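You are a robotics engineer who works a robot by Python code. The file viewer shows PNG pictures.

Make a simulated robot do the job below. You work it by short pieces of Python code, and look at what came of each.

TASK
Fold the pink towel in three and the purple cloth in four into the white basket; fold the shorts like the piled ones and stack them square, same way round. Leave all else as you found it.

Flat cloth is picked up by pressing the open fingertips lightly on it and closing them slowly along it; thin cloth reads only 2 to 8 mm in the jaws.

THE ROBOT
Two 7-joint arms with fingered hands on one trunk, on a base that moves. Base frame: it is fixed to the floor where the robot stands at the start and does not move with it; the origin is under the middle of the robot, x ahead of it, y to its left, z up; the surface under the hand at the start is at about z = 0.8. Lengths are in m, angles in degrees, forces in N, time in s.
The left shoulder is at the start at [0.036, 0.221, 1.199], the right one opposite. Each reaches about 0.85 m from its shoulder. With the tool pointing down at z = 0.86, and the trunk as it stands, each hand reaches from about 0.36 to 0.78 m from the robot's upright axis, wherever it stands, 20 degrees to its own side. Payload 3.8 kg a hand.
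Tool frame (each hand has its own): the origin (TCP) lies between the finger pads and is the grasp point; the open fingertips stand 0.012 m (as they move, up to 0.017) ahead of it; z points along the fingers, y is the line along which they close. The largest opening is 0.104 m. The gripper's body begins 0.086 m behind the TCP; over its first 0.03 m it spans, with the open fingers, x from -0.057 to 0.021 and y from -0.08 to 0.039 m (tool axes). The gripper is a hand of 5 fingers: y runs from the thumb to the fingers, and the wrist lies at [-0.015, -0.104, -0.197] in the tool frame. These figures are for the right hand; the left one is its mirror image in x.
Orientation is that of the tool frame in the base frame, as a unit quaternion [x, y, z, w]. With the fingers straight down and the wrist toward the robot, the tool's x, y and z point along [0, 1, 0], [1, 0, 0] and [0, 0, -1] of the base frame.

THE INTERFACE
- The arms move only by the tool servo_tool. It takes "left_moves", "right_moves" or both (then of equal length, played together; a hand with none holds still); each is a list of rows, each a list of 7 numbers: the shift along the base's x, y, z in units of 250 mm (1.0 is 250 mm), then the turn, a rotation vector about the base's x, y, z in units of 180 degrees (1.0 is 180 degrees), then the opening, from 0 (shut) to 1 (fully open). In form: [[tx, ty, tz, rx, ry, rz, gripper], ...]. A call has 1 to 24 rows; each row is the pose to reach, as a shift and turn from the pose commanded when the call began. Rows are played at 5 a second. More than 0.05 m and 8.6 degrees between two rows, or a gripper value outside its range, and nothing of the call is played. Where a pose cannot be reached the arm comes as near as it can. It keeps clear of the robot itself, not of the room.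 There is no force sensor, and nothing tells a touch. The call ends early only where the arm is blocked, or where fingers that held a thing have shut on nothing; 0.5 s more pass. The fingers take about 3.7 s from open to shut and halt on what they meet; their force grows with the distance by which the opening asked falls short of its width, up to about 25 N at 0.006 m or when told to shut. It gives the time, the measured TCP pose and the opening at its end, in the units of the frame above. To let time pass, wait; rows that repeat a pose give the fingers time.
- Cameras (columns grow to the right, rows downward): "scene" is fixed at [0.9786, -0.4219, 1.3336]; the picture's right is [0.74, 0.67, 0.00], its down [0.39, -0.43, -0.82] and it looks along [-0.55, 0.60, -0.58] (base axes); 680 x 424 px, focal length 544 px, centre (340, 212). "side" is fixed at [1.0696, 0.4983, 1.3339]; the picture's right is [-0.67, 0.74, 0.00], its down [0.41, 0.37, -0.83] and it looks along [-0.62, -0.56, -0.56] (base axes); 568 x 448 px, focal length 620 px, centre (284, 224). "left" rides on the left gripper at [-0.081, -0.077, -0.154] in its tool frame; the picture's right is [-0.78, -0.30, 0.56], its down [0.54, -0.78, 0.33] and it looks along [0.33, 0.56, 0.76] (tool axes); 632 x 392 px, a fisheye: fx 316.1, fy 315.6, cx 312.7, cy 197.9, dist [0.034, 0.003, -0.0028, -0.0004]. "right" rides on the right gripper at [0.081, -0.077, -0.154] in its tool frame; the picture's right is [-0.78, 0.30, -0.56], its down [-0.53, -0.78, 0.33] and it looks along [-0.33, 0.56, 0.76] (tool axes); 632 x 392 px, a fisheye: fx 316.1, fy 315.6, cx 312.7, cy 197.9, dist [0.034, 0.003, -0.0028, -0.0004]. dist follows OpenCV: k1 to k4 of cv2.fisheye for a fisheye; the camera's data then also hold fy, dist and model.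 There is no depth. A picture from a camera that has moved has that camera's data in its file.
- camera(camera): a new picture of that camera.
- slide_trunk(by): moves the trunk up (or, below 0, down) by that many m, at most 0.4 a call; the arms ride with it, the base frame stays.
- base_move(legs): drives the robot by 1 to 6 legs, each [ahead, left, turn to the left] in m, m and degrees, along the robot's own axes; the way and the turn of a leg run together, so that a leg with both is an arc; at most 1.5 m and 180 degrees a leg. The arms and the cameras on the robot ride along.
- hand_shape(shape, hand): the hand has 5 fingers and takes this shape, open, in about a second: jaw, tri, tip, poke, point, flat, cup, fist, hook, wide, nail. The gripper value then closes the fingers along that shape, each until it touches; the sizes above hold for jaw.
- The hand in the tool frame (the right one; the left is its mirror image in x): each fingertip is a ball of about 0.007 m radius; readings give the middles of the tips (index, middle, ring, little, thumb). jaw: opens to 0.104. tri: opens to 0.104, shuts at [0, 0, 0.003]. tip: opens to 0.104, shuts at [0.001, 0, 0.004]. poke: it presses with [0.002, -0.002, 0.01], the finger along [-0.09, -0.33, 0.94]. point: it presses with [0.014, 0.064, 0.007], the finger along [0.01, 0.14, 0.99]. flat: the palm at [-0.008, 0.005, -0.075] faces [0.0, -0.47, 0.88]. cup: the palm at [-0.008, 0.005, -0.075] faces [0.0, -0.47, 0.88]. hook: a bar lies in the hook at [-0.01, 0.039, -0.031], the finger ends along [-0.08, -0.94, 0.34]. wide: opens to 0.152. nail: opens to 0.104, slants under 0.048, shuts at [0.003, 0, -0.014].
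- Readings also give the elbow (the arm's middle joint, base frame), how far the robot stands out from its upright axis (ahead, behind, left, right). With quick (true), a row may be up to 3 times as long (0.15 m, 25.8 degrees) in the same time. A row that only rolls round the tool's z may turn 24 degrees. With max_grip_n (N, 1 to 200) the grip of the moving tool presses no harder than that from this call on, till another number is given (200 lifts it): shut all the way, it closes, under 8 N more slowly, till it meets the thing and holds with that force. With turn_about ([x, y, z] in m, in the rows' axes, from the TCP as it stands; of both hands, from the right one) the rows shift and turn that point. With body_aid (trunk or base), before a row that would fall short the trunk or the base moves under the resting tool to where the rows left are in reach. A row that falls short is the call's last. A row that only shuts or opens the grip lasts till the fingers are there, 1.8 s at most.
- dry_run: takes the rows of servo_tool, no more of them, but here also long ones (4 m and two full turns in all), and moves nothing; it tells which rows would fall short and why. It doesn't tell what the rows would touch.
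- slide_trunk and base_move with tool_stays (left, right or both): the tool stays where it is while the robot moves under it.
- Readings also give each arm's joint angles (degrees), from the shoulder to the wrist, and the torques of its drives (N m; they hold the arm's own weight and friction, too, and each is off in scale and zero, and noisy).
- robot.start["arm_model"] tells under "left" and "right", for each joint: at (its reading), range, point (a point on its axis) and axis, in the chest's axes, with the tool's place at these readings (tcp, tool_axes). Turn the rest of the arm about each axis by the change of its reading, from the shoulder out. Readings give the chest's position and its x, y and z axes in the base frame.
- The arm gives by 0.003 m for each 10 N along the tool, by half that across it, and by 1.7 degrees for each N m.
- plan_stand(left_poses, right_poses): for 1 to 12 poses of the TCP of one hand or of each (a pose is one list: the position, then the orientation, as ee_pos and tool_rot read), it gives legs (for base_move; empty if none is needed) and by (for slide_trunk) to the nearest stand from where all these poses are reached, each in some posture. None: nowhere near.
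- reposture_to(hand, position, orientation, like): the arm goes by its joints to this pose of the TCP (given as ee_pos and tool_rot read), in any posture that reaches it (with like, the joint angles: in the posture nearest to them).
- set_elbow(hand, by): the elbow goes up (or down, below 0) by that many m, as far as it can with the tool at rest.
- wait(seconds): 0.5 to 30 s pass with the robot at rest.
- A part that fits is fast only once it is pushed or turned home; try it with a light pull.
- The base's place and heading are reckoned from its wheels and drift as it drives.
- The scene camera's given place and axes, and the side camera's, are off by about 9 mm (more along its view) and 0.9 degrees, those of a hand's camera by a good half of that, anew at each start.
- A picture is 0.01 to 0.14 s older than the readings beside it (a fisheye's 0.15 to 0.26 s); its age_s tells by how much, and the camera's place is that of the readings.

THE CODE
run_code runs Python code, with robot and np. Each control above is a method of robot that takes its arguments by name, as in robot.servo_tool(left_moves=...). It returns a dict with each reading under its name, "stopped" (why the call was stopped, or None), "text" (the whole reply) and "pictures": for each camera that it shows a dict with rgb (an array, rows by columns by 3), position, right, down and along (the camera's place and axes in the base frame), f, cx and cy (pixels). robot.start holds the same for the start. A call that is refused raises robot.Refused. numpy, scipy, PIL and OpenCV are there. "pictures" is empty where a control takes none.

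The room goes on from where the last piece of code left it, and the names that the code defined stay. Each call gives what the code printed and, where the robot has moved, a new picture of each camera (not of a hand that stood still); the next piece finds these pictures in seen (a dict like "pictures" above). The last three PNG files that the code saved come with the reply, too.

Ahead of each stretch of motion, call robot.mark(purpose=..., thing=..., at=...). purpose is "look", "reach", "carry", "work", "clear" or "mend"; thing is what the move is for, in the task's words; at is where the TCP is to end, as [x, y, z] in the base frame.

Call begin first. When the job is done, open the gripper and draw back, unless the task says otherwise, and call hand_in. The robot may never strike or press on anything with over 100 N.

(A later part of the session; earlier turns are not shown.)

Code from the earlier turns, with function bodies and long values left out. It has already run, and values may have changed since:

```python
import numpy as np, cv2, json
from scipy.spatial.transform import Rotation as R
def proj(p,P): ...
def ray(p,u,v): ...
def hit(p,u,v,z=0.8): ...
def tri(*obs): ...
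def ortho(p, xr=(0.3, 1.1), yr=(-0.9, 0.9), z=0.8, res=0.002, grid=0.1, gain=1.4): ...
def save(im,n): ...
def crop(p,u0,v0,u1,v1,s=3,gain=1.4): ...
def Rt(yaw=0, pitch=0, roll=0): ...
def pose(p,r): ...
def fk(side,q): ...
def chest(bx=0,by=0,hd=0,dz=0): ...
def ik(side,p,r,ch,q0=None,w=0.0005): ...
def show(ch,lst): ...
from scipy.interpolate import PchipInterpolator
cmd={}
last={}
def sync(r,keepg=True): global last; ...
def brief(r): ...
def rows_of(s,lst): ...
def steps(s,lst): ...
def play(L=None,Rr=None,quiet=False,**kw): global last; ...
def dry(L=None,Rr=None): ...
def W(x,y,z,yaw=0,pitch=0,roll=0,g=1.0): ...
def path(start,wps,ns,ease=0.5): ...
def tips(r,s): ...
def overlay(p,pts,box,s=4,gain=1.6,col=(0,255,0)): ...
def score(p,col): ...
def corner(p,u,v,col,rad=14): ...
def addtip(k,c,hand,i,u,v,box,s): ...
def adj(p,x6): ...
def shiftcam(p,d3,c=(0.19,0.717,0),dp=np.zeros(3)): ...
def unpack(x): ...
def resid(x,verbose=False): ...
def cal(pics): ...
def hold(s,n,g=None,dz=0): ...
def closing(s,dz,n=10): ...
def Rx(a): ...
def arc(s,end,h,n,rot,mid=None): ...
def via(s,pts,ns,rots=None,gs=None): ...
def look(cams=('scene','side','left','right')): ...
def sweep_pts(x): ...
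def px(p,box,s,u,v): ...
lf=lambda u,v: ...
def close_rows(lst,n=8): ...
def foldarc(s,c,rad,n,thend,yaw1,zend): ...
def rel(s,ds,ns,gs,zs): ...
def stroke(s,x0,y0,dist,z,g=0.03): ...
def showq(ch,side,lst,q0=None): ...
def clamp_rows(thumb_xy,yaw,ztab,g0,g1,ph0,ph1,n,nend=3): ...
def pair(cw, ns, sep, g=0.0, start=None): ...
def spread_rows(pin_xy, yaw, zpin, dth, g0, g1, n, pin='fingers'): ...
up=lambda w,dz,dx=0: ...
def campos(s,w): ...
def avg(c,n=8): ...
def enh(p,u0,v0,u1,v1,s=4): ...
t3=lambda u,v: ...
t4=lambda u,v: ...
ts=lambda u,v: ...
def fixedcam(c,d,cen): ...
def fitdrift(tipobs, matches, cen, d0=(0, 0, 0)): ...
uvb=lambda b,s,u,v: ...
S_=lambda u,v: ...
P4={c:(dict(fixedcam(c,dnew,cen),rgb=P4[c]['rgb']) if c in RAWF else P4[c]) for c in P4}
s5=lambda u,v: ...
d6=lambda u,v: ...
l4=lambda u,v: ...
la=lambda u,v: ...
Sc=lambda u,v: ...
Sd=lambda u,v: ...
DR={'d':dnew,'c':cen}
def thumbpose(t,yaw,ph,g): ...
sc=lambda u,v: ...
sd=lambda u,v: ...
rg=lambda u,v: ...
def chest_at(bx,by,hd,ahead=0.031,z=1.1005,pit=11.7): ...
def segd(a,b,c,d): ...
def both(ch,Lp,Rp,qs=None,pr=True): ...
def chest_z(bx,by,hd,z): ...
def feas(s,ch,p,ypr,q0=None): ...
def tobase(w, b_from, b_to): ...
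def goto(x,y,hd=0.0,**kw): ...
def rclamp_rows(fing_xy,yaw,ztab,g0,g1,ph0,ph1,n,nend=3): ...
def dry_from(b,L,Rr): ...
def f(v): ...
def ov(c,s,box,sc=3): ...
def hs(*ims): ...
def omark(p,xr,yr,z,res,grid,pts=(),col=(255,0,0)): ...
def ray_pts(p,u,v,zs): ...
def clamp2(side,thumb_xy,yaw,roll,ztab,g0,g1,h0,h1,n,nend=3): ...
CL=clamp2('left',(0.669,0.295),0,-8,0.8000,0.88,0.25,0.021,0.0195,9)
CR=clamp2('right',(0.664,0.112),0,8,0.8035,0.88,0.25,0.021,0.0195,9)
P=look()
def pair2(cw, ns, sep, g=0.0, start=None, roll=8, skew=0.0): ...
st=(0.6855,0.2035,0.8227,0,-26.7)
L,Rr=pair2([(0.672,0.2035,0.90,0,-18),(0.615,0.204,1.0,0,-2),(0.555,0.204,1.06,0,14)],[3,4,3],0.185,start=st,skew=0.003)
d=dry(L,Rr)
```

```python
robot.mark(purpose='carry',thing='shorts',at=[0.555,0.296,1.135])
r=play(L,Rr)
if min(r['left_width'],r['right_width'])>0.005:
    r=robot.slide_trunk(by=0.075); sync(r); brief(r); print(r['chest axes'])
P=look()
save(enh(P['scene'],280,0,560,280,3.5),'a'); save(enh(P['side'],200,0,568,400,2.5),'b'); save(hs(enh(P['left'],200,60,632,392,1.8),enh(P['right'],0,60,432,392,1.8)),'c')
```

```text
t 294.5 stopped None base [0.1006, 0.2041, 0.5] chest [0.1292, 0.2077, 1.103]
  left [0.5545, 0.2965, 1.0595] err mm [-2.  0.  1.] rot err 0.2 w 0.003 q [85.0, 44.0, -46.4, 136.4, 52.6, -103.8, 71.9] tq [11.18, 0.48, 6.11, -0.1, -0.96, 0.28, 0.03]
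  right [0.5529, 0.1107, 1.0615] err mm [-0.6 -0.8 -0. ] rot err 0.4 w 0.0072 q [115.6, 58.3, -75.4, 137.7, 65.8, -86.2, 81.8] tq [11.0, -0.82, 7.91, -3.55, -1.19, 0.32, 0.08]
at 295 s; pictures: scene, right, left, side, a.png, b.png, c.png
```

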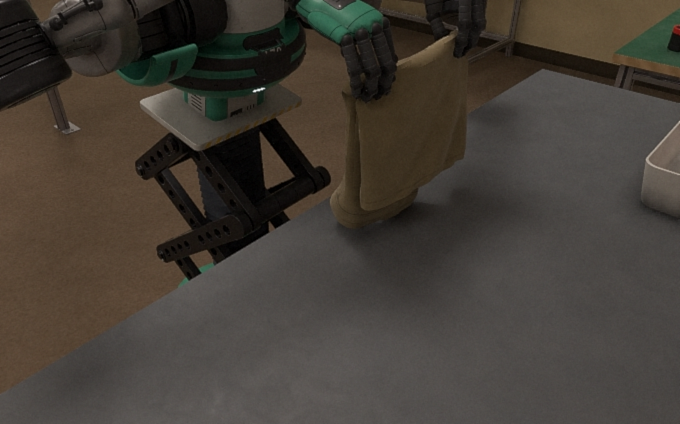

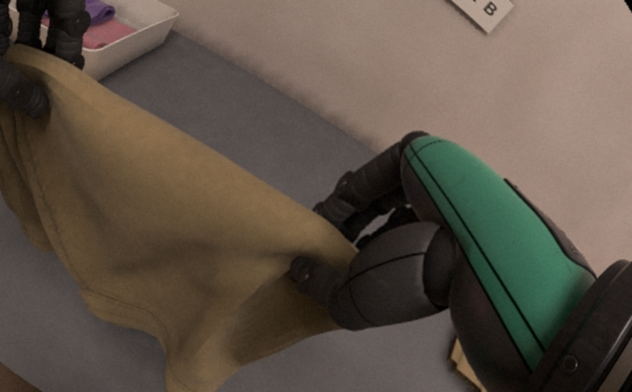

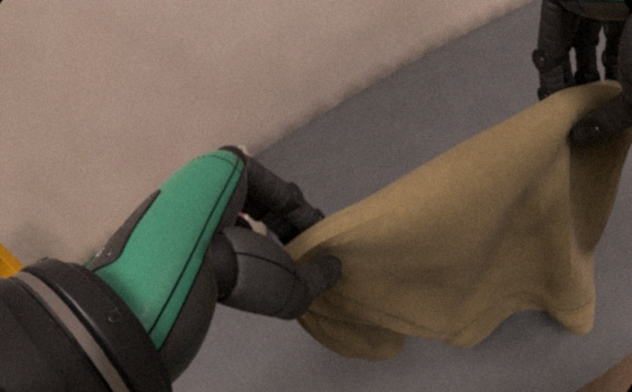

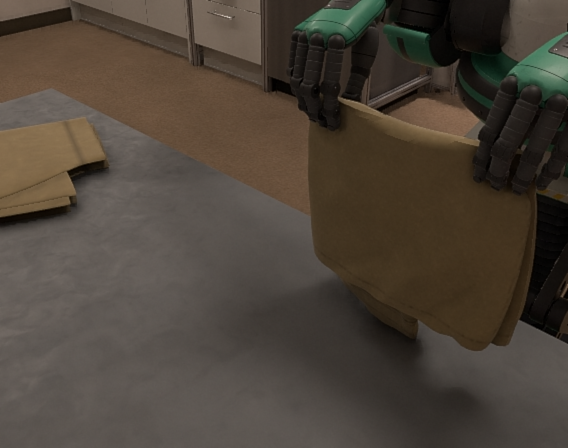

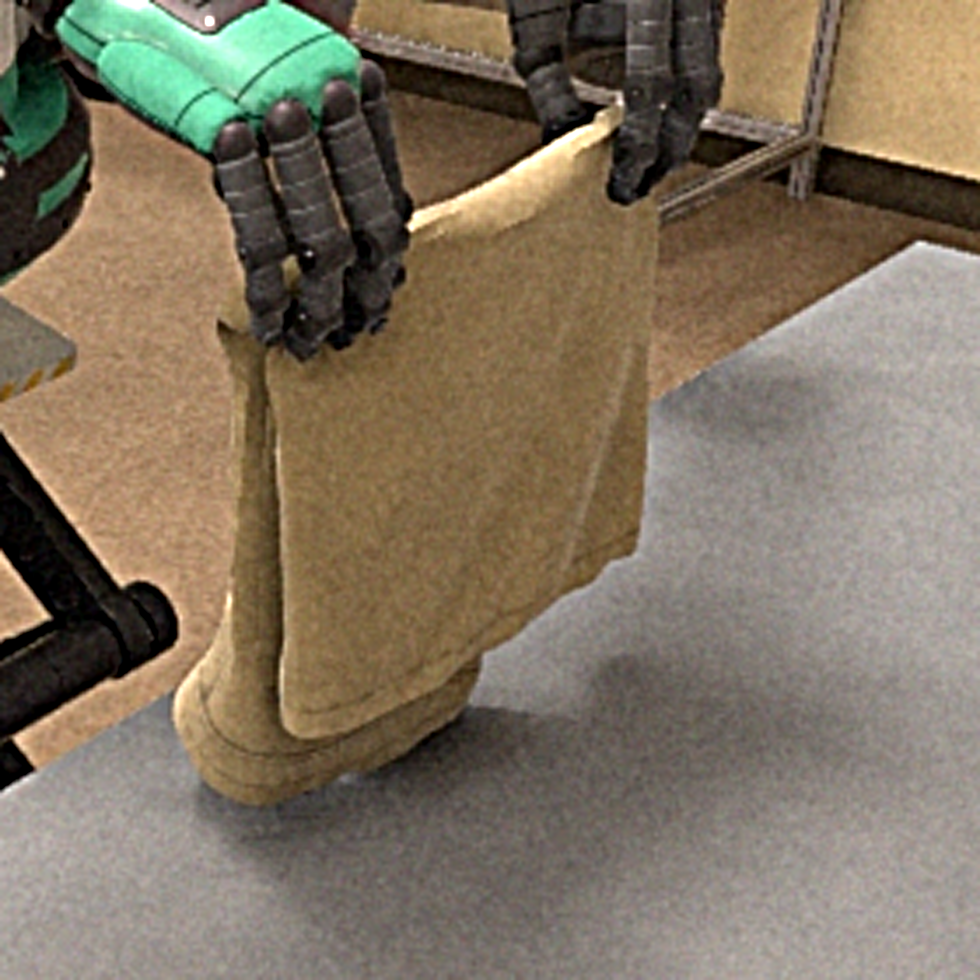

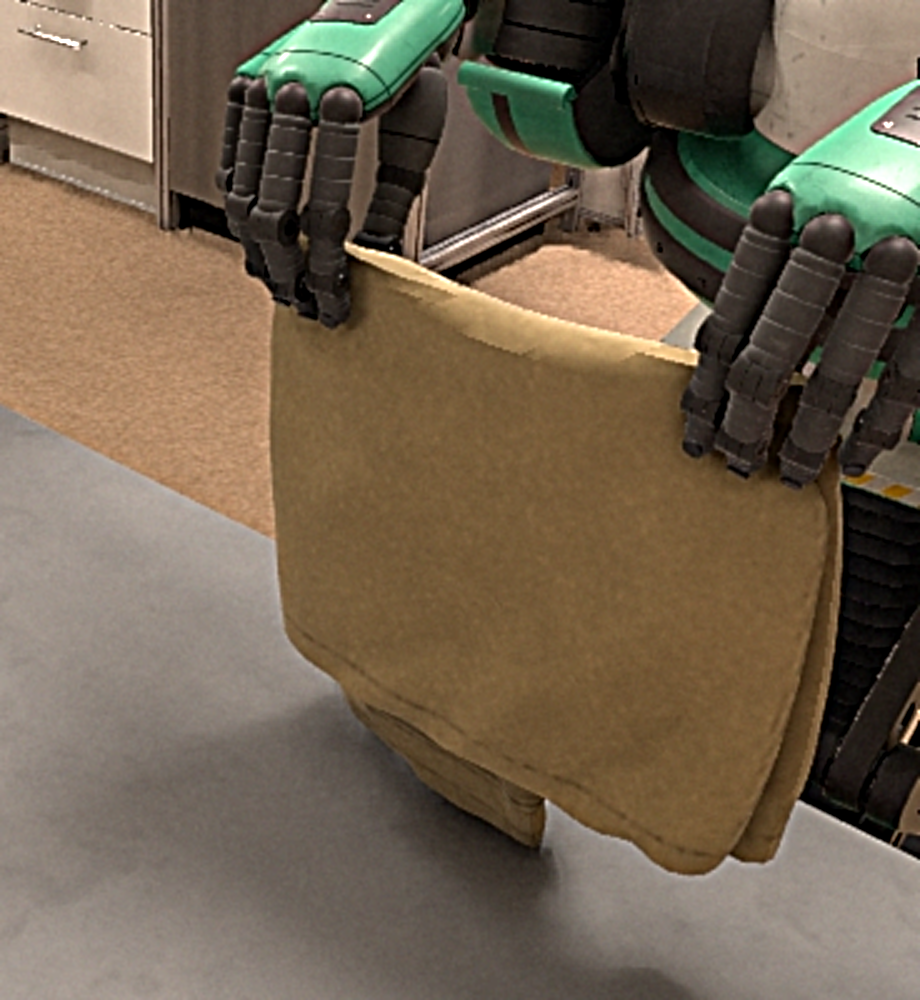

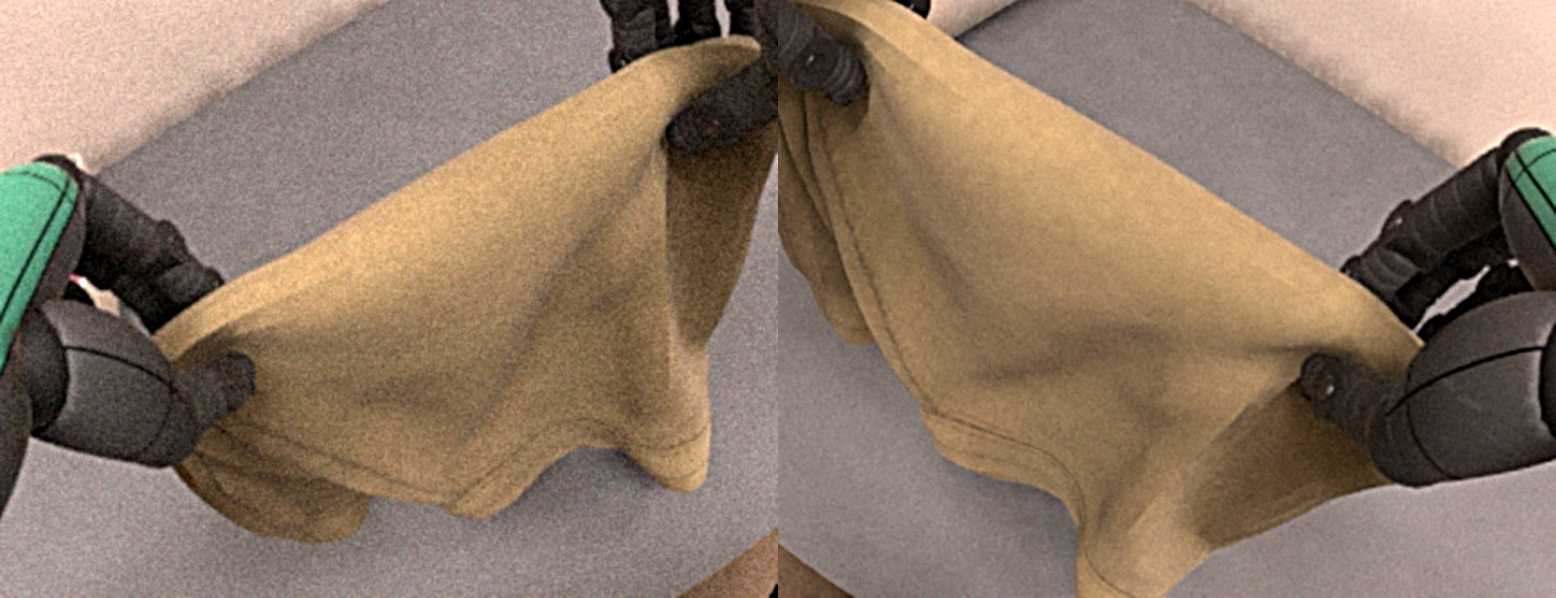

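```python
L,Rr=pair2([(0.553,0.204,1.118,0,20)],[3],0.185,start=(0.555,0.204,1.06,0,14),skew=0.003)
d=dry(L,Rr)
uu=np.array([np.cos(np.radians(-22)),np.sin(np.radians(-22))]); vv=np.array([-uu[1],uu[0]])
b3=0.205*uu-0.213*vv; print(b3)
if 'every row' in d['text']:
    robot.mark(purpose='carry',thing='shorts',at=[0.57,-0.36,1.118])
    r=play(L,Rr)
    r=goto(b3[0],b3[1],-22.0); print(r['stands out'],r['right_elbow'])
    P=look()
    save(enh(P['side'],0,0,284,260,4),'b'); save(hs(enh(P['left'],150,0,632,392,1.7),enh(P['right'],0,0,482,392,1.7)),'c')
```

```text
every row is in reach
left fingertips at the last pose, as now bent (base frame): [[0.565, 0.29, 1.117], [0.564, 0.307, 1.114], [0.558, 0.324, 1.114], [0.554, 0.341, 1.124], [0.547, 0.293, 1.113]]
right fingertips at the last pose, as now bent (base frame): [[0.565, 0.116, 1.121], [0.563, 0.101, 1.118], [0.559, 0.084, 1.117], [0.555, 0.067, 1.127], [0.544, 0.113, 1.116]]
[ 0.1103 -0.2743]
t 298.2 stopped None base [0.1006, 0.2041, 0.5] chest [0.1293, 0.2076, 1.1033]
  left [0.553, 0.2966, 1.117] err mm [-1.5  0.1  0.5] rot err 0.4 w 0.003 q [94.6, 43.5, -46.6, 135.1, 55.3, -104.8, 72.1] tq [10.54, -0.06, 5.96, -1.27, -1.16, 0.47, 0.03]
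  right [0.5513, 0.1113, 1.1197] err mm [-0.2 -0.2  0.2] rot err 0.1 w 0.0068 q [120.3, 56.9, -70.7, 136.2, 67.7, -89.0, 80.0] tq [10.39, -0.99, 7.62, -3.44, -1.43, 0.47, 0.11]
t 301.4 stopped None base [0.1093, -0.268, -22.5] chest [0.1369, -0.2807, 1.1033]
  left [0.5618, -0.3651, 1.1173] err mm [0. 0. 0.] rot err 0.0 w 0.003 q [94.6, 43.5, -46.6, 135.1, 55.2, -104.8, 72.1] tq [11.16, 0.01, 5.71, -1.38, -1.14, 0.36, 0.01]
  right [0.4873, -0.5351, 1.1195] err mm [0. 0. 0.] rot err 0.0 w 0.0068 q [120.3, 56.9, -70.7, 136.3, 67.7, -89.0, 80.0] tq [10.47, -0.69, 7.6, -3.75, -1.21, 0.48, 0.12]
[0.49, 0.35, 0.47, 0.51] [0.157, -0.7761, 1.1631]
at 302 s; pictures: scene, right, left, side, b.png, c.png
```

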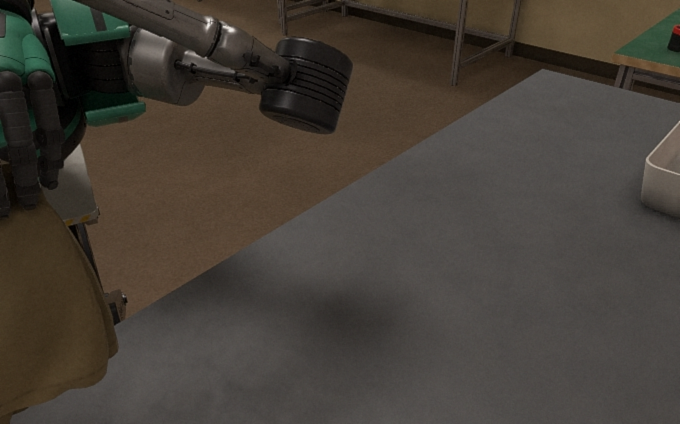

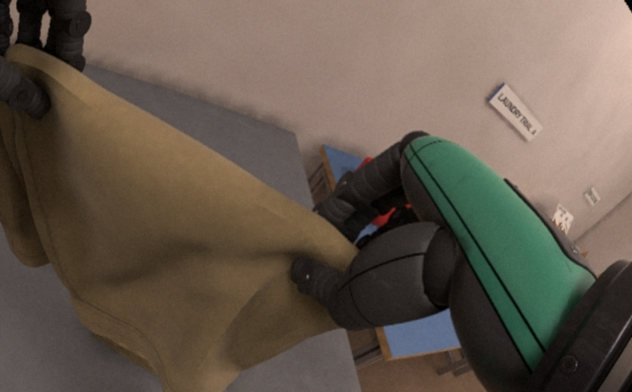

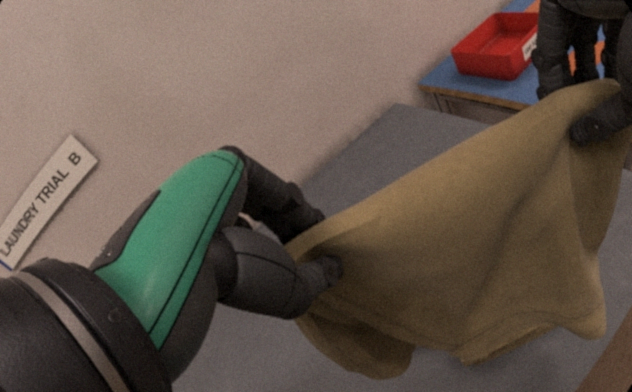

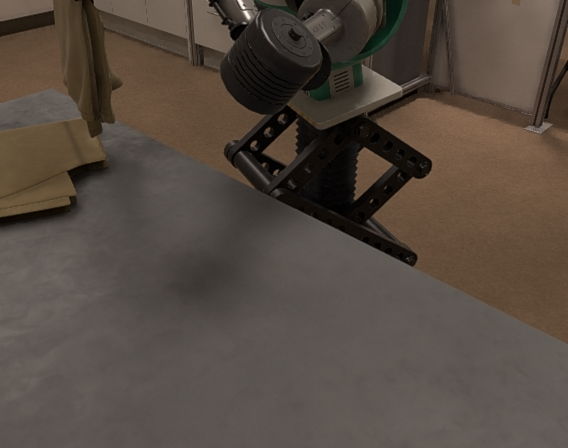

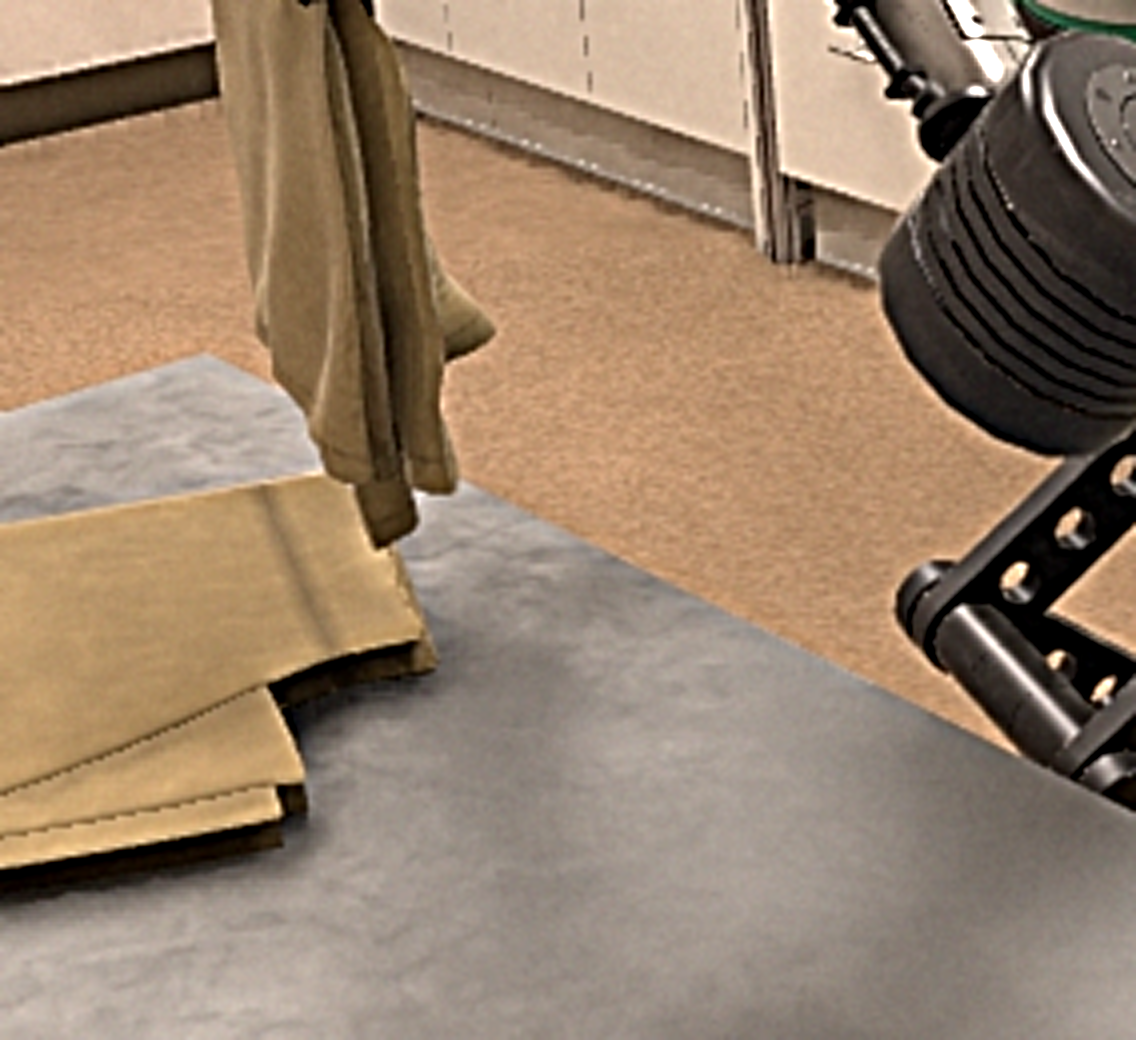

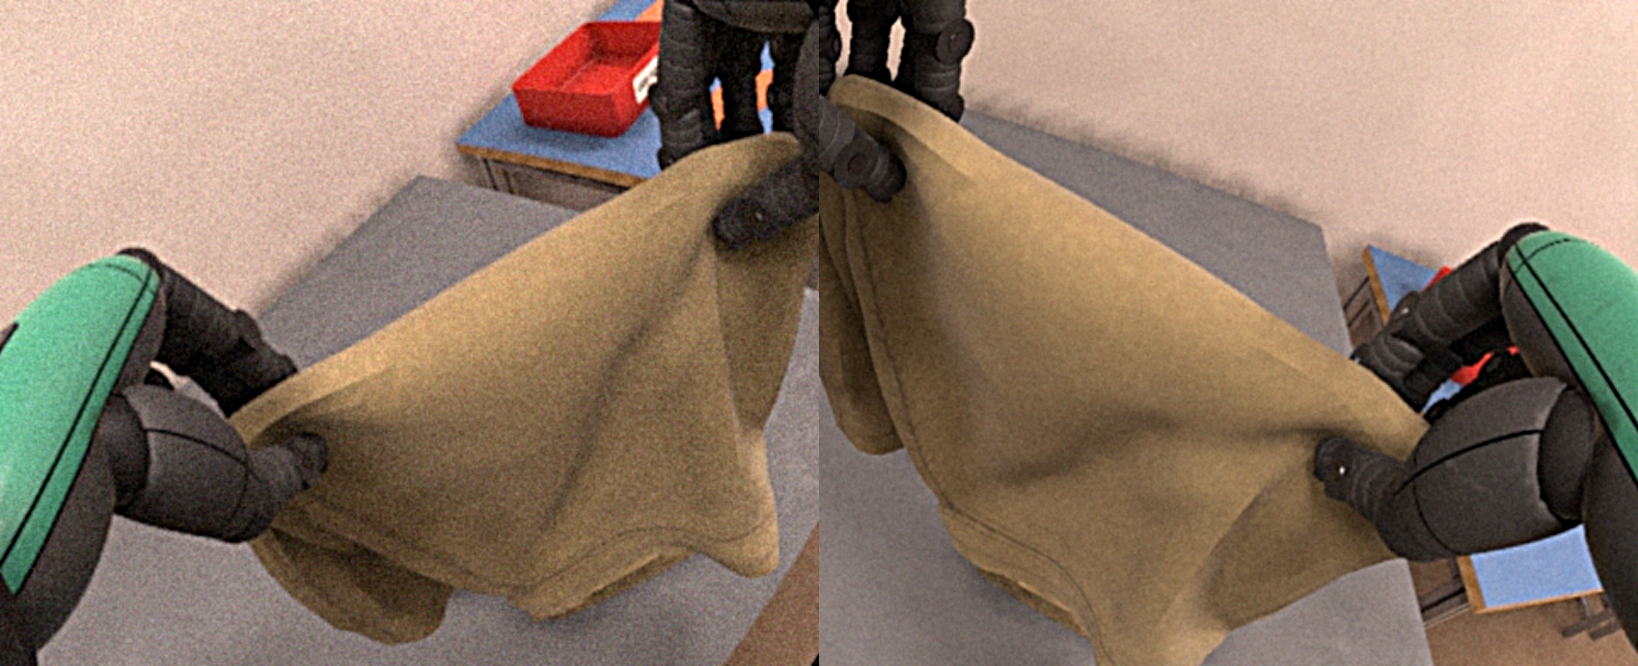

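```python
names=[k for k,v in globals().items() if isinstance(v,dict) and (('rgb' in v) or any(isinstance(x,dict) and 'rgb' in x for x in v.values()))]
print(names)
Al=avg('left',5); Ar=avg('right',5); As=avg('side',5)
save(hs(enh(Al,430,290,632,392,4),enh(Ar,40,290,242,392,4)),'a'); save(enh(As,0,60,160,240,6),'b'); save(enh(avg('scene',3),0,120,160,424,3.5),'c')
```

```text
['seen', 'P0', 'P1', 'P2', 'C', 'P3', 'A', 'P4', 'RAWF', 'P0c', 'P', 'Pflat']
at 304 s; pictures: a.png, b.png, c.png
```

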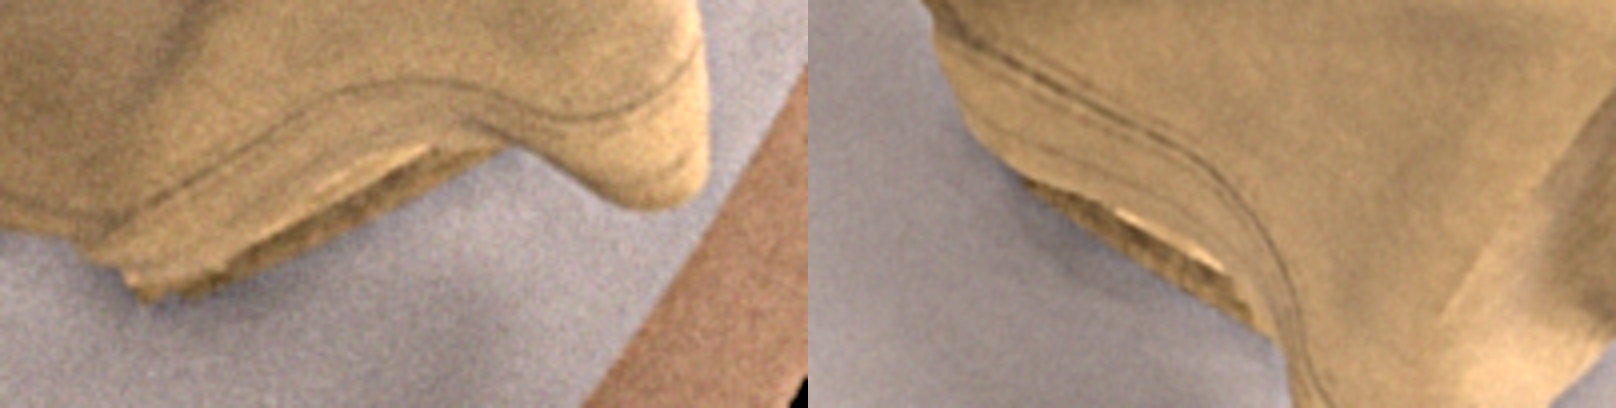

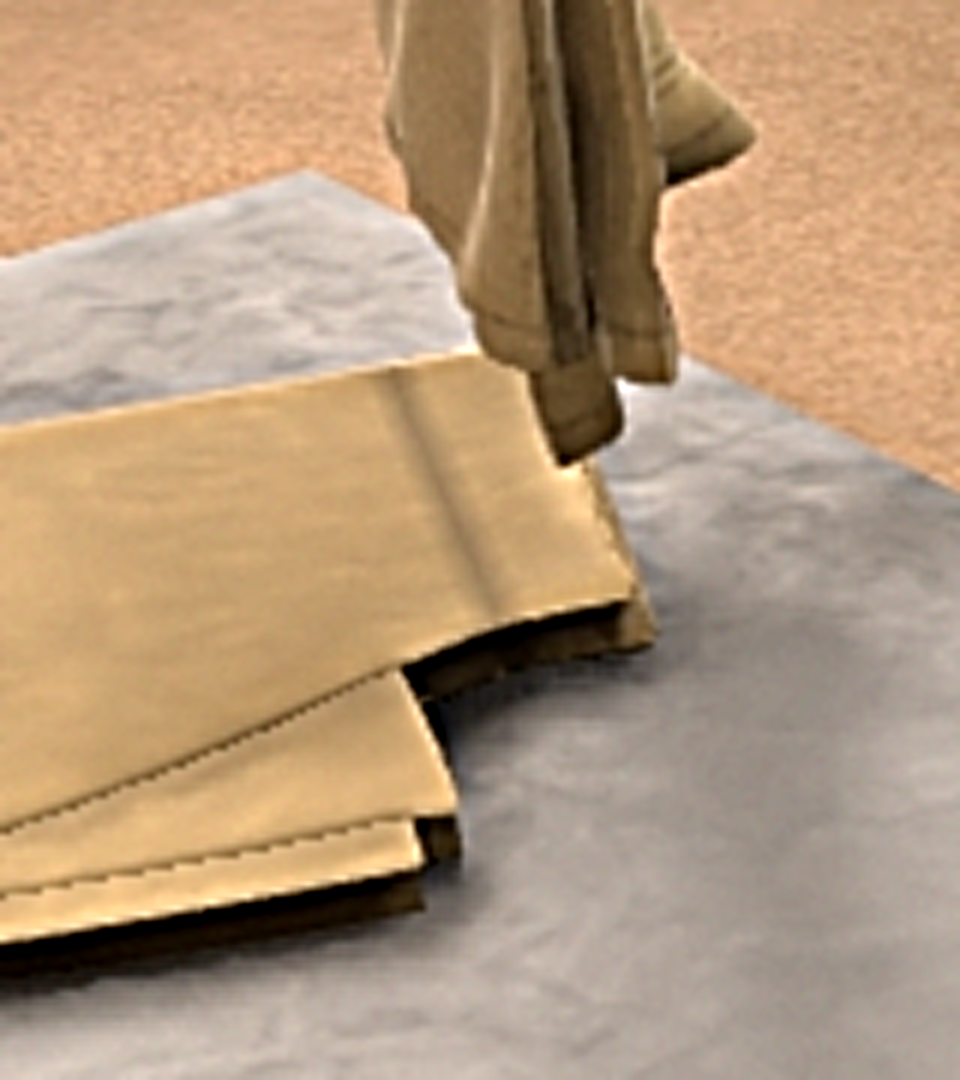

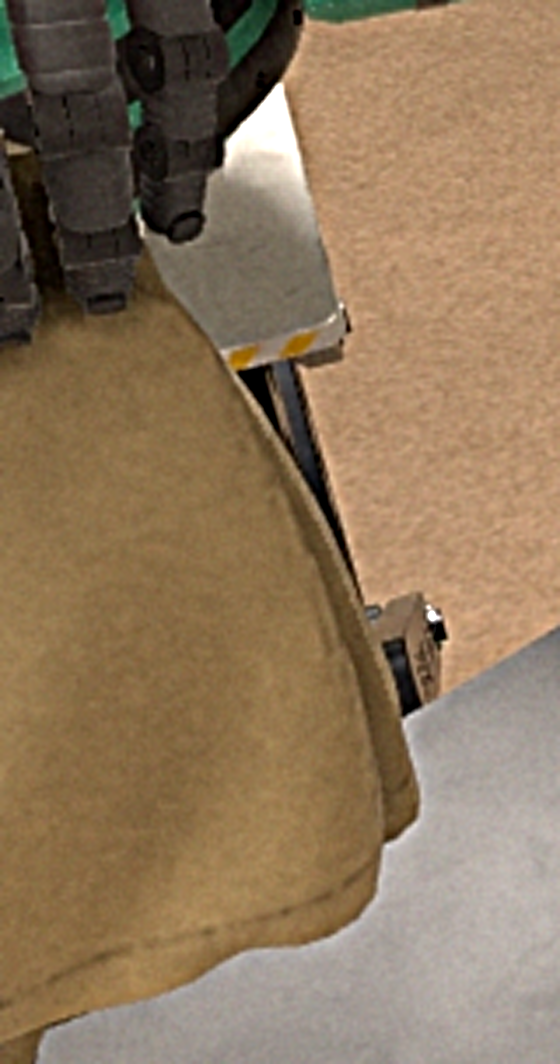

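```python
def uvp(X): X=np.atleast_2d(X); return np.c_[X[:,:2]@uu,X[:,:2]@vv,X[:,2]].round(4)
print('bottom corner L',hit(Al,465.8,365.5,0.803),uvp(hit(Al,465.8,365.5,0.803)))
for nm,p,u,v,z in [('Lb',Al,556,327.5,0.802),('Lb',Al,490,360,0.802),('Rb',Ar,95.5,337.5,0.802),('Rb',Ar,155.5,373.7,0.802),('Lt',Al,492.5,352.5,0.826),('Lt',Al,537.5,327,0.826),('Rt',Ar,118,343,0.826),('Rt',Ar,143,357,0.826)]:
    print(nm,uvp(hit(p,u,v,z)))
T=tips(last,'left')
cen=np.array(last['robot x, y, heading'][:2])
d=fitdrift([('scene',T[3],np.array([51.4,180.5])),('scene',T[2],np.array([28.6,201]))],[[('side',108.8,167.2),(Al,465.8,365.5)]],cen,(0.01,0.0,0.0))
S=fixedcam('side',d,cen); S['rgb']=As['rgb']
for nm,u,v,z in [('waist-left bottom',108.8,167.2,0.803),('waist-left top',106,159.2,0.826),('right edge',60,121.7,0.828),('right edge',0,131.5,0.828),('hem1',76,195,0.822),('hem2',70.5,204.5,0.818)]:
    print(nm,uvp(hit(S,u,v,z)))
print('hands',uvp(cmd['left'][0]),uvp(cmd['right'][0]))
print('loop',uvp(tri((S,126,82),(Al,598,341))[0]),tri((S,126,82),(Al,598,341))[1])
print('wl corner',uvp(tri((S,104,132),(Al,450,354))[0]),tri((S,104,132),(Al,450,354))[1])
print('table corner',hit(Al,397,103,0.801),hit(Ar,296,132,0.801),'edge',hit(Al,577,391,0.801),hit(Al,631,307,0.801),hit(Ar,360,391,0.801), hit(S,51.5,88.3,0.801))
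```

```text
bottom corner L [ 0.5409 -0.3999  0.803 ] [[ 0.6513 -0.1681  0.803 ]]
Lb [[ 0.6352 -0.298   0.802 ]]
Lb [[ 0.6428 -0.2002  0.802 ]]
Rb [[ 0.6458 -0.1807  0.802 ]]
Rb [[ 0.6381 -0.2712  0.802 ]]
Lt [[ 0.6439 -0.2062  0.826 ]]
Lt [[ 0.6433 -0.2719  0.826 ]]
Rt [[ 0.6473 -0.2128  0.826 ]]
Rt [[ 0.6454 -0.2482  0.826 ]]
Traceback (most recent call last):
  File "code72", line 14, in fitdrift
    s=least_squares(f,np.array(d0,float),loss='soft_l1',x_scale=0.01); print('drift',s.x,'res',s.fun.round(1)); return s.x
  File "code72", line 8, in f
    F={c:fixedcam(c,d,cen) for c in RAWF}; out=[]
         ~~~~~~~~^^^^^^^^^
  File "code72", line 4, in fixedcam
    q=shiftcam(RAWF[c],[-d[0],-d[1],0]); return shiftcam(q,[0,0,-d[2]],c=cen)
                                                ~~~~~~~~^^^^^^^^^^^^^^^^^^^^^
  File "code15", line 19, in shiftcam
    q['position']=Rz.apply(p['position']-c)+c+[d3[0],d3[1],0]+dp
                           ~~~~~~~~~~~~~^~
ValueError: operands could not be broadcast together with shapes (3,) (2,)
at 304 s; pictures: none, as the robot has not moved
```

```python
cen=np.r_[last['robot x, y, heading'][:2],0]
d=fitdrift([('scene',T[3],np.array([51.4,180.5])),('scene',T[2],np.array([28.6,201]))],[[('side',108.8,167.2),(Al,465.8,365.5)]],cen,(0.01,0.0,0.0))
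S=fixedcam('side',d,cen); S['rgb']=As['rgb']
for nm,u,v,z in [('waist-left bottom',108.8,167.2,0.803),('waist-left top',106,159.2,0.826),('right edge',60,121.7,0.828),('right edge',0,131.5,0.828),('hem1',76,195,0.822),('hem2',70.5,204.5,0.818)]:
    print(nm,uvp(hit(S,u,v,z)))
print('hands',uvp(cmd['left'][0]),uvp(cmd['right'][0]))
print('loop',uvp(tri((S,126,82),(Al,598,341))[0]),tri((S,126,82),(Al,598,341))[1])
print('wl corner',uvp(tri((S,104,132),(Al,450,354))[0]),tri((S,104,132),(Al,450,354))[1])
print('table corner',hit(Al,397,103,0.801),hit(Ar,296,132,0.801),'edge',hit(Al,577,391,0.801),hit(Al,631,307,0.801),hit(Ar,360,391,0.801), hit(S,51.5,88.3,0.801))
for n in ['P0','P1','P2','C','P3','A','P4','P0c']:
    v=globals()[n]
    print(n,{c:np.round(p['position'],2).tolist() for c,p in v.items()} if 'rgb' not in v else np.round(v['position'],2))
```

```text
drift [0.0186 0.0115 0.0096] res [-0.5  0.4  0.6  0.3  0.5  0.1 -0.1 -0.7  0.3  0.4  0.5]
waist-left bottom [[ 0.65   -0.1825  0.803 ]]
waist-left top [[ 0.6543 -0.1701  0.826 ]]
right edge [[ 0.7006 -0.3623  0.828 ]]
right edge [[ 0.8106 -0.3652  0.828 ]]
hem1 [[ 0.7242 -0.0754  0.822 ]]
hem2 [[ 0.7369 -0.0566  0.818 ]]
hands [[ 0.6577 -0.1281  1.1173]] [[ 0.6523 -0.3136  1.1195]]
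loop [[ 0.5735 -0.2987  0.9101]] [0.0014 0.0014]
wl corner [[ 0.6508 -0.1598  0.8818]] [0.0006 0.0006]
table corner [ 1.1437 -0.834   0.801 ] [ 1.177  -0.8482  0.801 ] edge [ 0.4032 -0.4644  0.801 ] [ 0.4022 -0.5955  0.801 ] [ 0.442  -0.8207  0.801 ] [ 0.3978 -0.8343  0.801 ]
P0 {'scene': [0.98, -0.42, 1.33], 'right': [0.52, 0.01, 1.19], 'left': [0.28, 0.24, 1.16], 'side': [1.07, 0.5, 1.33]}
P1 {'scene': [0.98, -0.42, 1.33], 'right': [0.71, 0.71, 1.19], 'left': [0.48, 0.95, 1.16], 'side': [1.07, 0.5, 1.33]}
P2 {'scene': [0.98, -0.42, 1.33], 'right': [0.64, 0.44, 1.0], 'left': [0.41, 0.59, 1.0], 'side': [1.07, 0.5, 1.33]}
C {'scene': [0.98, -0.42, 1.34], 'side': [1.07, 0.5, 1.34], 'left': [0.74, 0.04, 1.26], 'right': [0.49, -0.38, 1.17]}
P3 {'right': [0.49, -0.38, 1.17], 'left': [0.74, 0.04, 1.26], 'scene': [0.98, -0.42, 1.34], 'side': [1.07, 0.5, 1.34]}
A [1.06 0.49 1.34]
P4 {'right': [0.49, -0.65, 1.19], 'left': [0.71, 0.0, 1.17], 'scene': [0.97, -0.42, 1.34], 'side': [1.05, 0.5, 1.34]}
P0c {'scene': [0.97, -0.42, 1.34], 'side': [1.05, 0.5, 1.34]}
at 304 s; pictures: none, as the robot has not moved
```

```python
DR['d']=np.array(d); DR['c']=cen
ax=-23.0
def UV(u,v): return u*uu+v*vv
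def cw(u,v,z,ph,yaw=ax): xy=UV(u,v); return (xy[0],xy[1],z,yaw,ph)
c0=(cmd['left'][0]+cmd['right'][0])/2
st=(c0[0],c0[1],c0[2],-23.0,20)
w1=[cw(0.638,-0.223,1.075,14),cw(0.715,-0.224,0.99,3)]
w2=[cw(0.80,-0.225,0.91,-12),cw(0.885,-0.226,0.852,-24)]
L,Rr=pair2(w1+w2,[3,5,4,4],0.185,start=st,skew=0.003)
print(steps('left',L),steps('right',Rr)); dd=dry(L,Rr)
def portho(p,ur=(0.58,1.0),vr=(-0.45,0.02),z=0.83,res=0.0006,grid=0.05):
    q=dict(p); Rz=R.from_euler('z',22,degrees=True)
    for k in ('position','right','down','along'): q[k]=Rz.apply(np.array(p[k],float))
    return ortho(q,ur,vr,z,res,grid)
save(hs(portho(cal({'right':P4['right']})['right']),portho(S)),'a')
```

```text
(np.float64(0.030403045577213288), np.float64(4.072877383197144)) (np.float64(0.030403045577213288), np.float64(4.072877383197145))
every row is in reach
left fingertips at the last pose, as now bent (base frame): [[0.779, -0.465, 0.842], [0.783, -0.449, 0.84], [0.785, -0.431, 0.844], [0.796, -0.417, 0.854], [0.765, -0.457, 0.852]]
right fingertips at the last pose, as now bent (base frame): [[0.71, -0.625, 0.845], [0.701, -0.637, 0.844], [0.692, -0.652, 0.846], [0.689, -0.668, 0.856], [0.692, -0.621, 0.856]]
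at 304 s; pictures: scene, side, a.png
```

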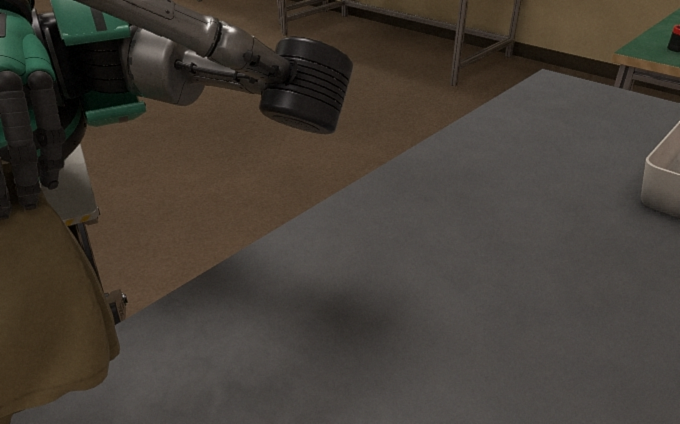

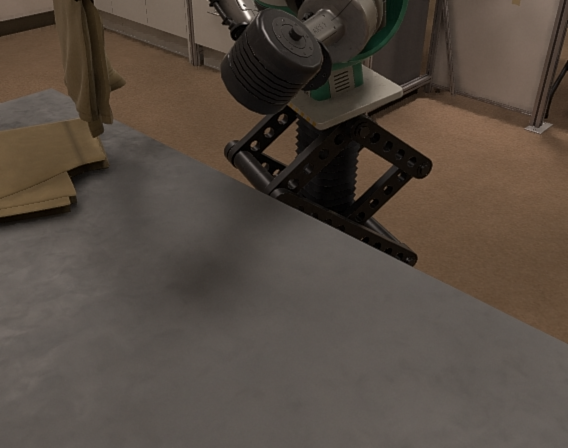

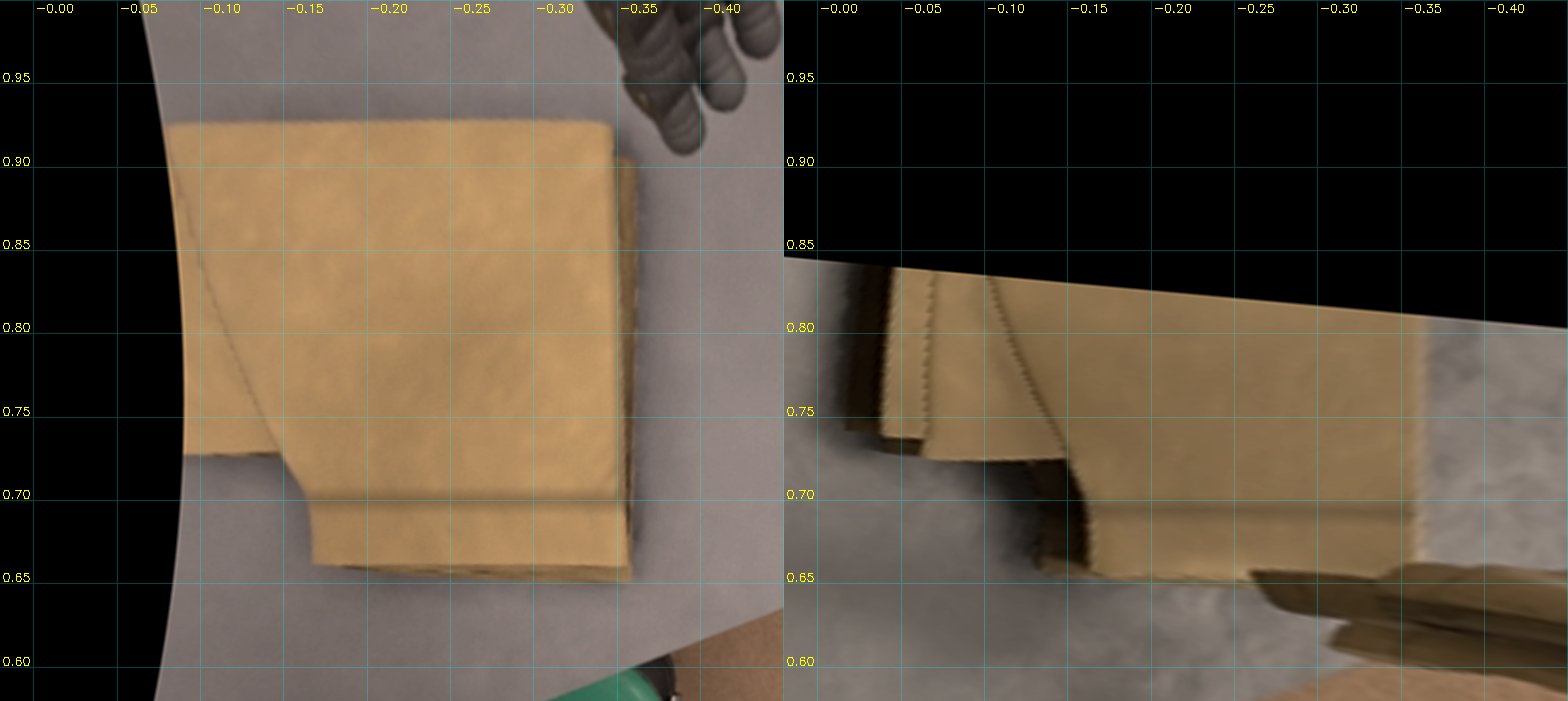

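```python
ax=-22.5
w1=[cw(0.636,-0.223,1.075,14,ax),cw(0.713,-0.224,0.992,3,ax)]
L,Rr=pair2(w1,[3,5],0.185,start=st,skew=0.002)
robot.mark(purpose='carry',thing='shorts',at=[*UV(0.881,-0.133),0.852])
r=play(L,Rr)
P=look(); As=avg('side',3)
save(enh(As,0,20,170,240,5),'b'); save(hs(enh(P['left'],250,100,632,392,2),enh(P['right'],0,100,382,392,2)),'c')
```

```text
t 307.5 stopped None base [0.1094, -0.2677, -22.5] chest [0.1374, -0.2795, 1.1034]
  left [0.6134, -0.389, 0.9902] err mm [-0.1  0.7 -0.3] rot err 0.2 w 0.003 q [85.5, 44.4, -58.2, 122.5, 54.4, -92.7, 69.0] tq [13.08, 0.06, 7.16, 0.62, -0.74, 0.36, -0.04]
  right [0.5409, -0.5582, 0.9937] err mm [0.1 1.7 0.2] rot err 0.2 w 0.0065 q [107.3, 54.0, -80.3, 123.7, 65.4, -79.6, 73.3] tq [12.72, -0.09, 8.9, -1.42, -0.78, 0.4, 0.04]
at 308 s; pictures: scene, right, left, side, b.png, c.png
```

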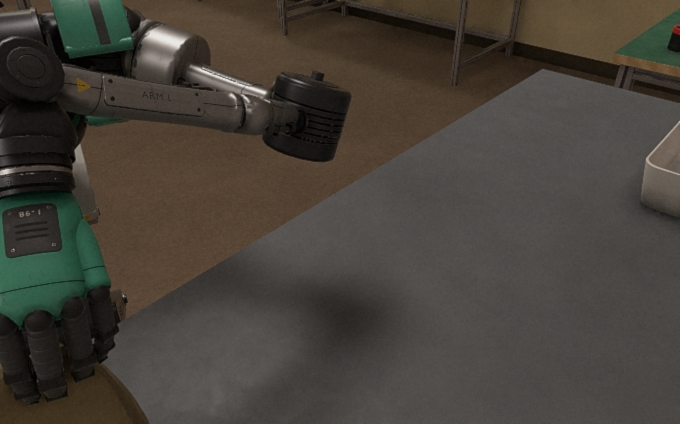

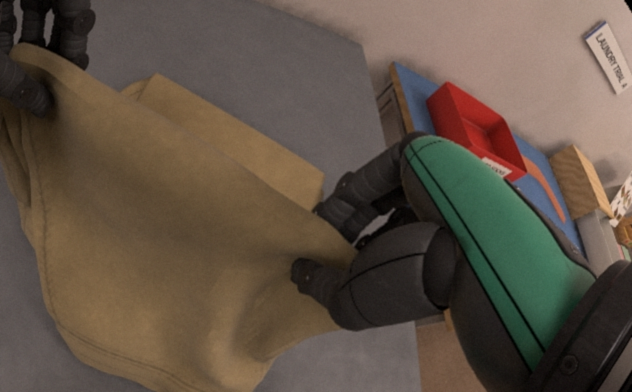

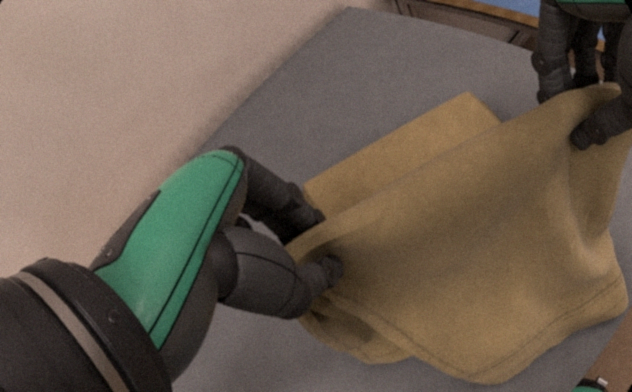

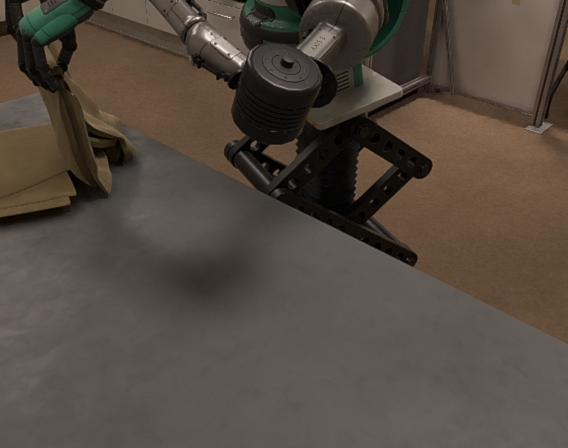

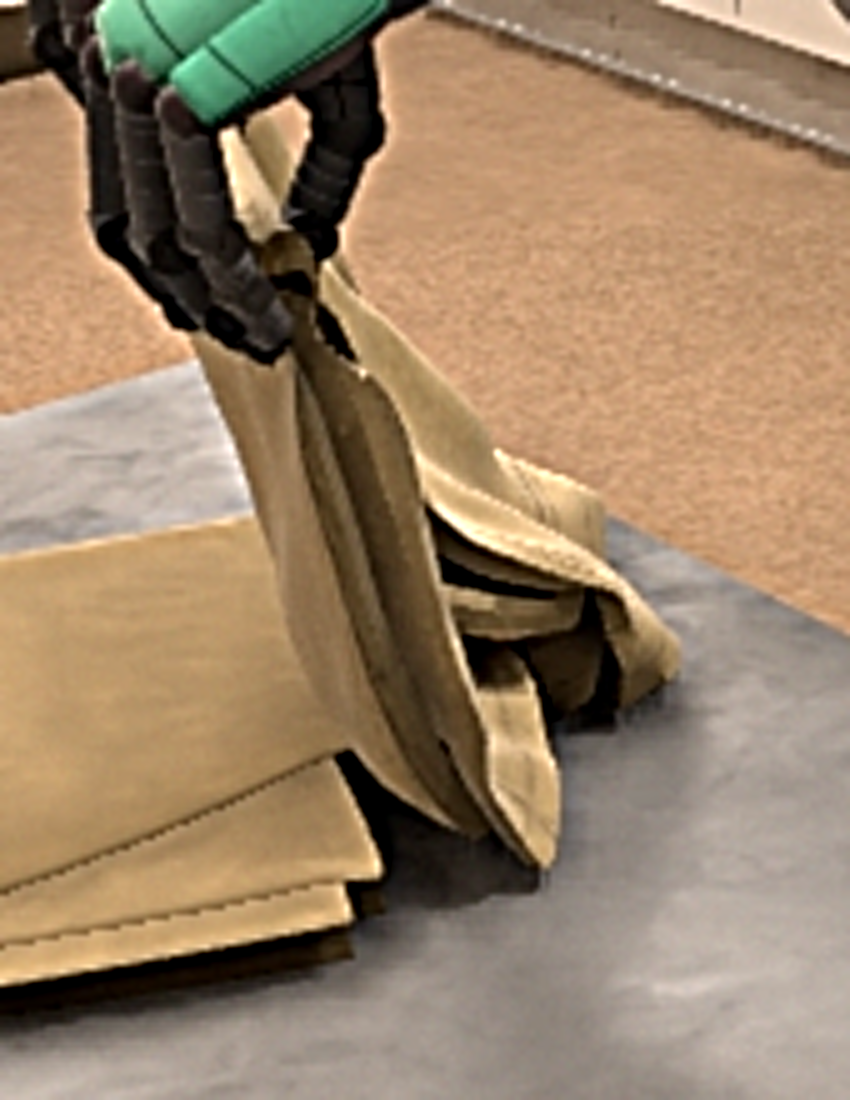

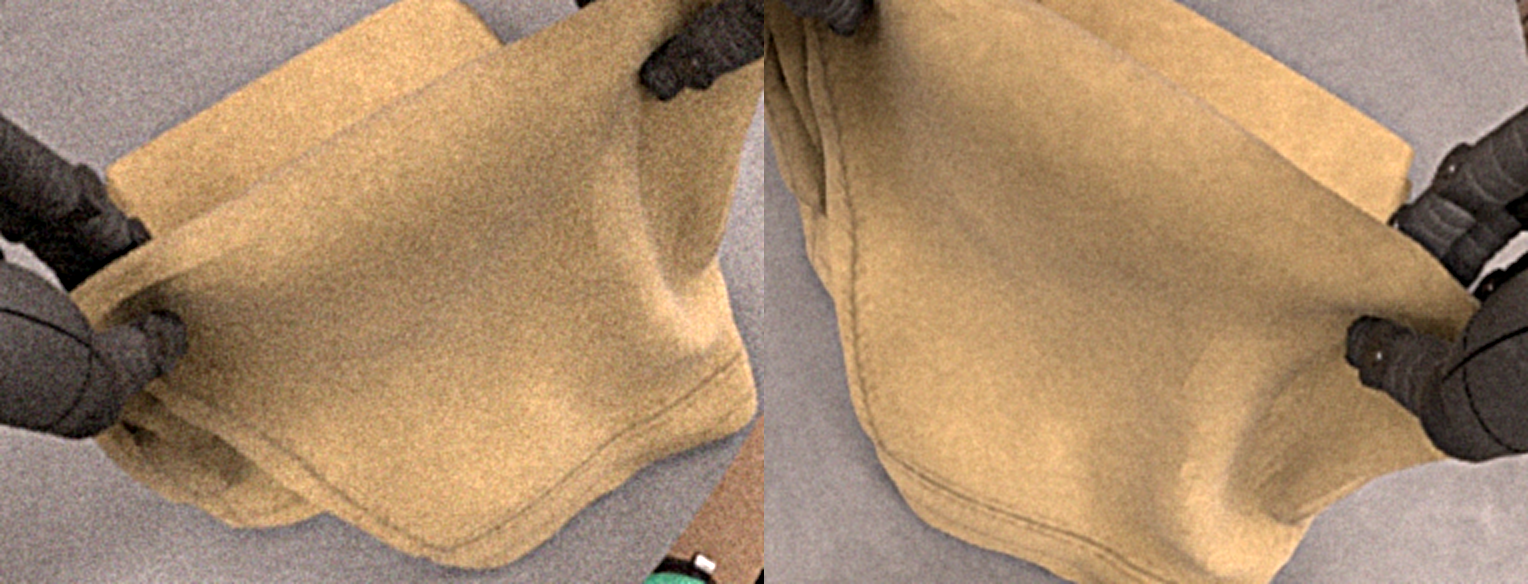

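```python
Al=avg('left',3); Ar=avg('right',3)
save(hs(portho(Al,(0.55,1.0),z=0.829),portho(Ar,(0.55,1.0),z=0.829)),'a')
print('far-left',uvp(tri((Al,303,184),(Ar,156,73))[0]),'far-right',uvp(tri((Al,469,92),(Ar,323,172))[0]))
```

```text
far-left [[ 0.9024 -0.0947  0.8498]] far-right [[ 0.8977 -0.3468  0.8484]]
at 308 s; pictures: a.png
```

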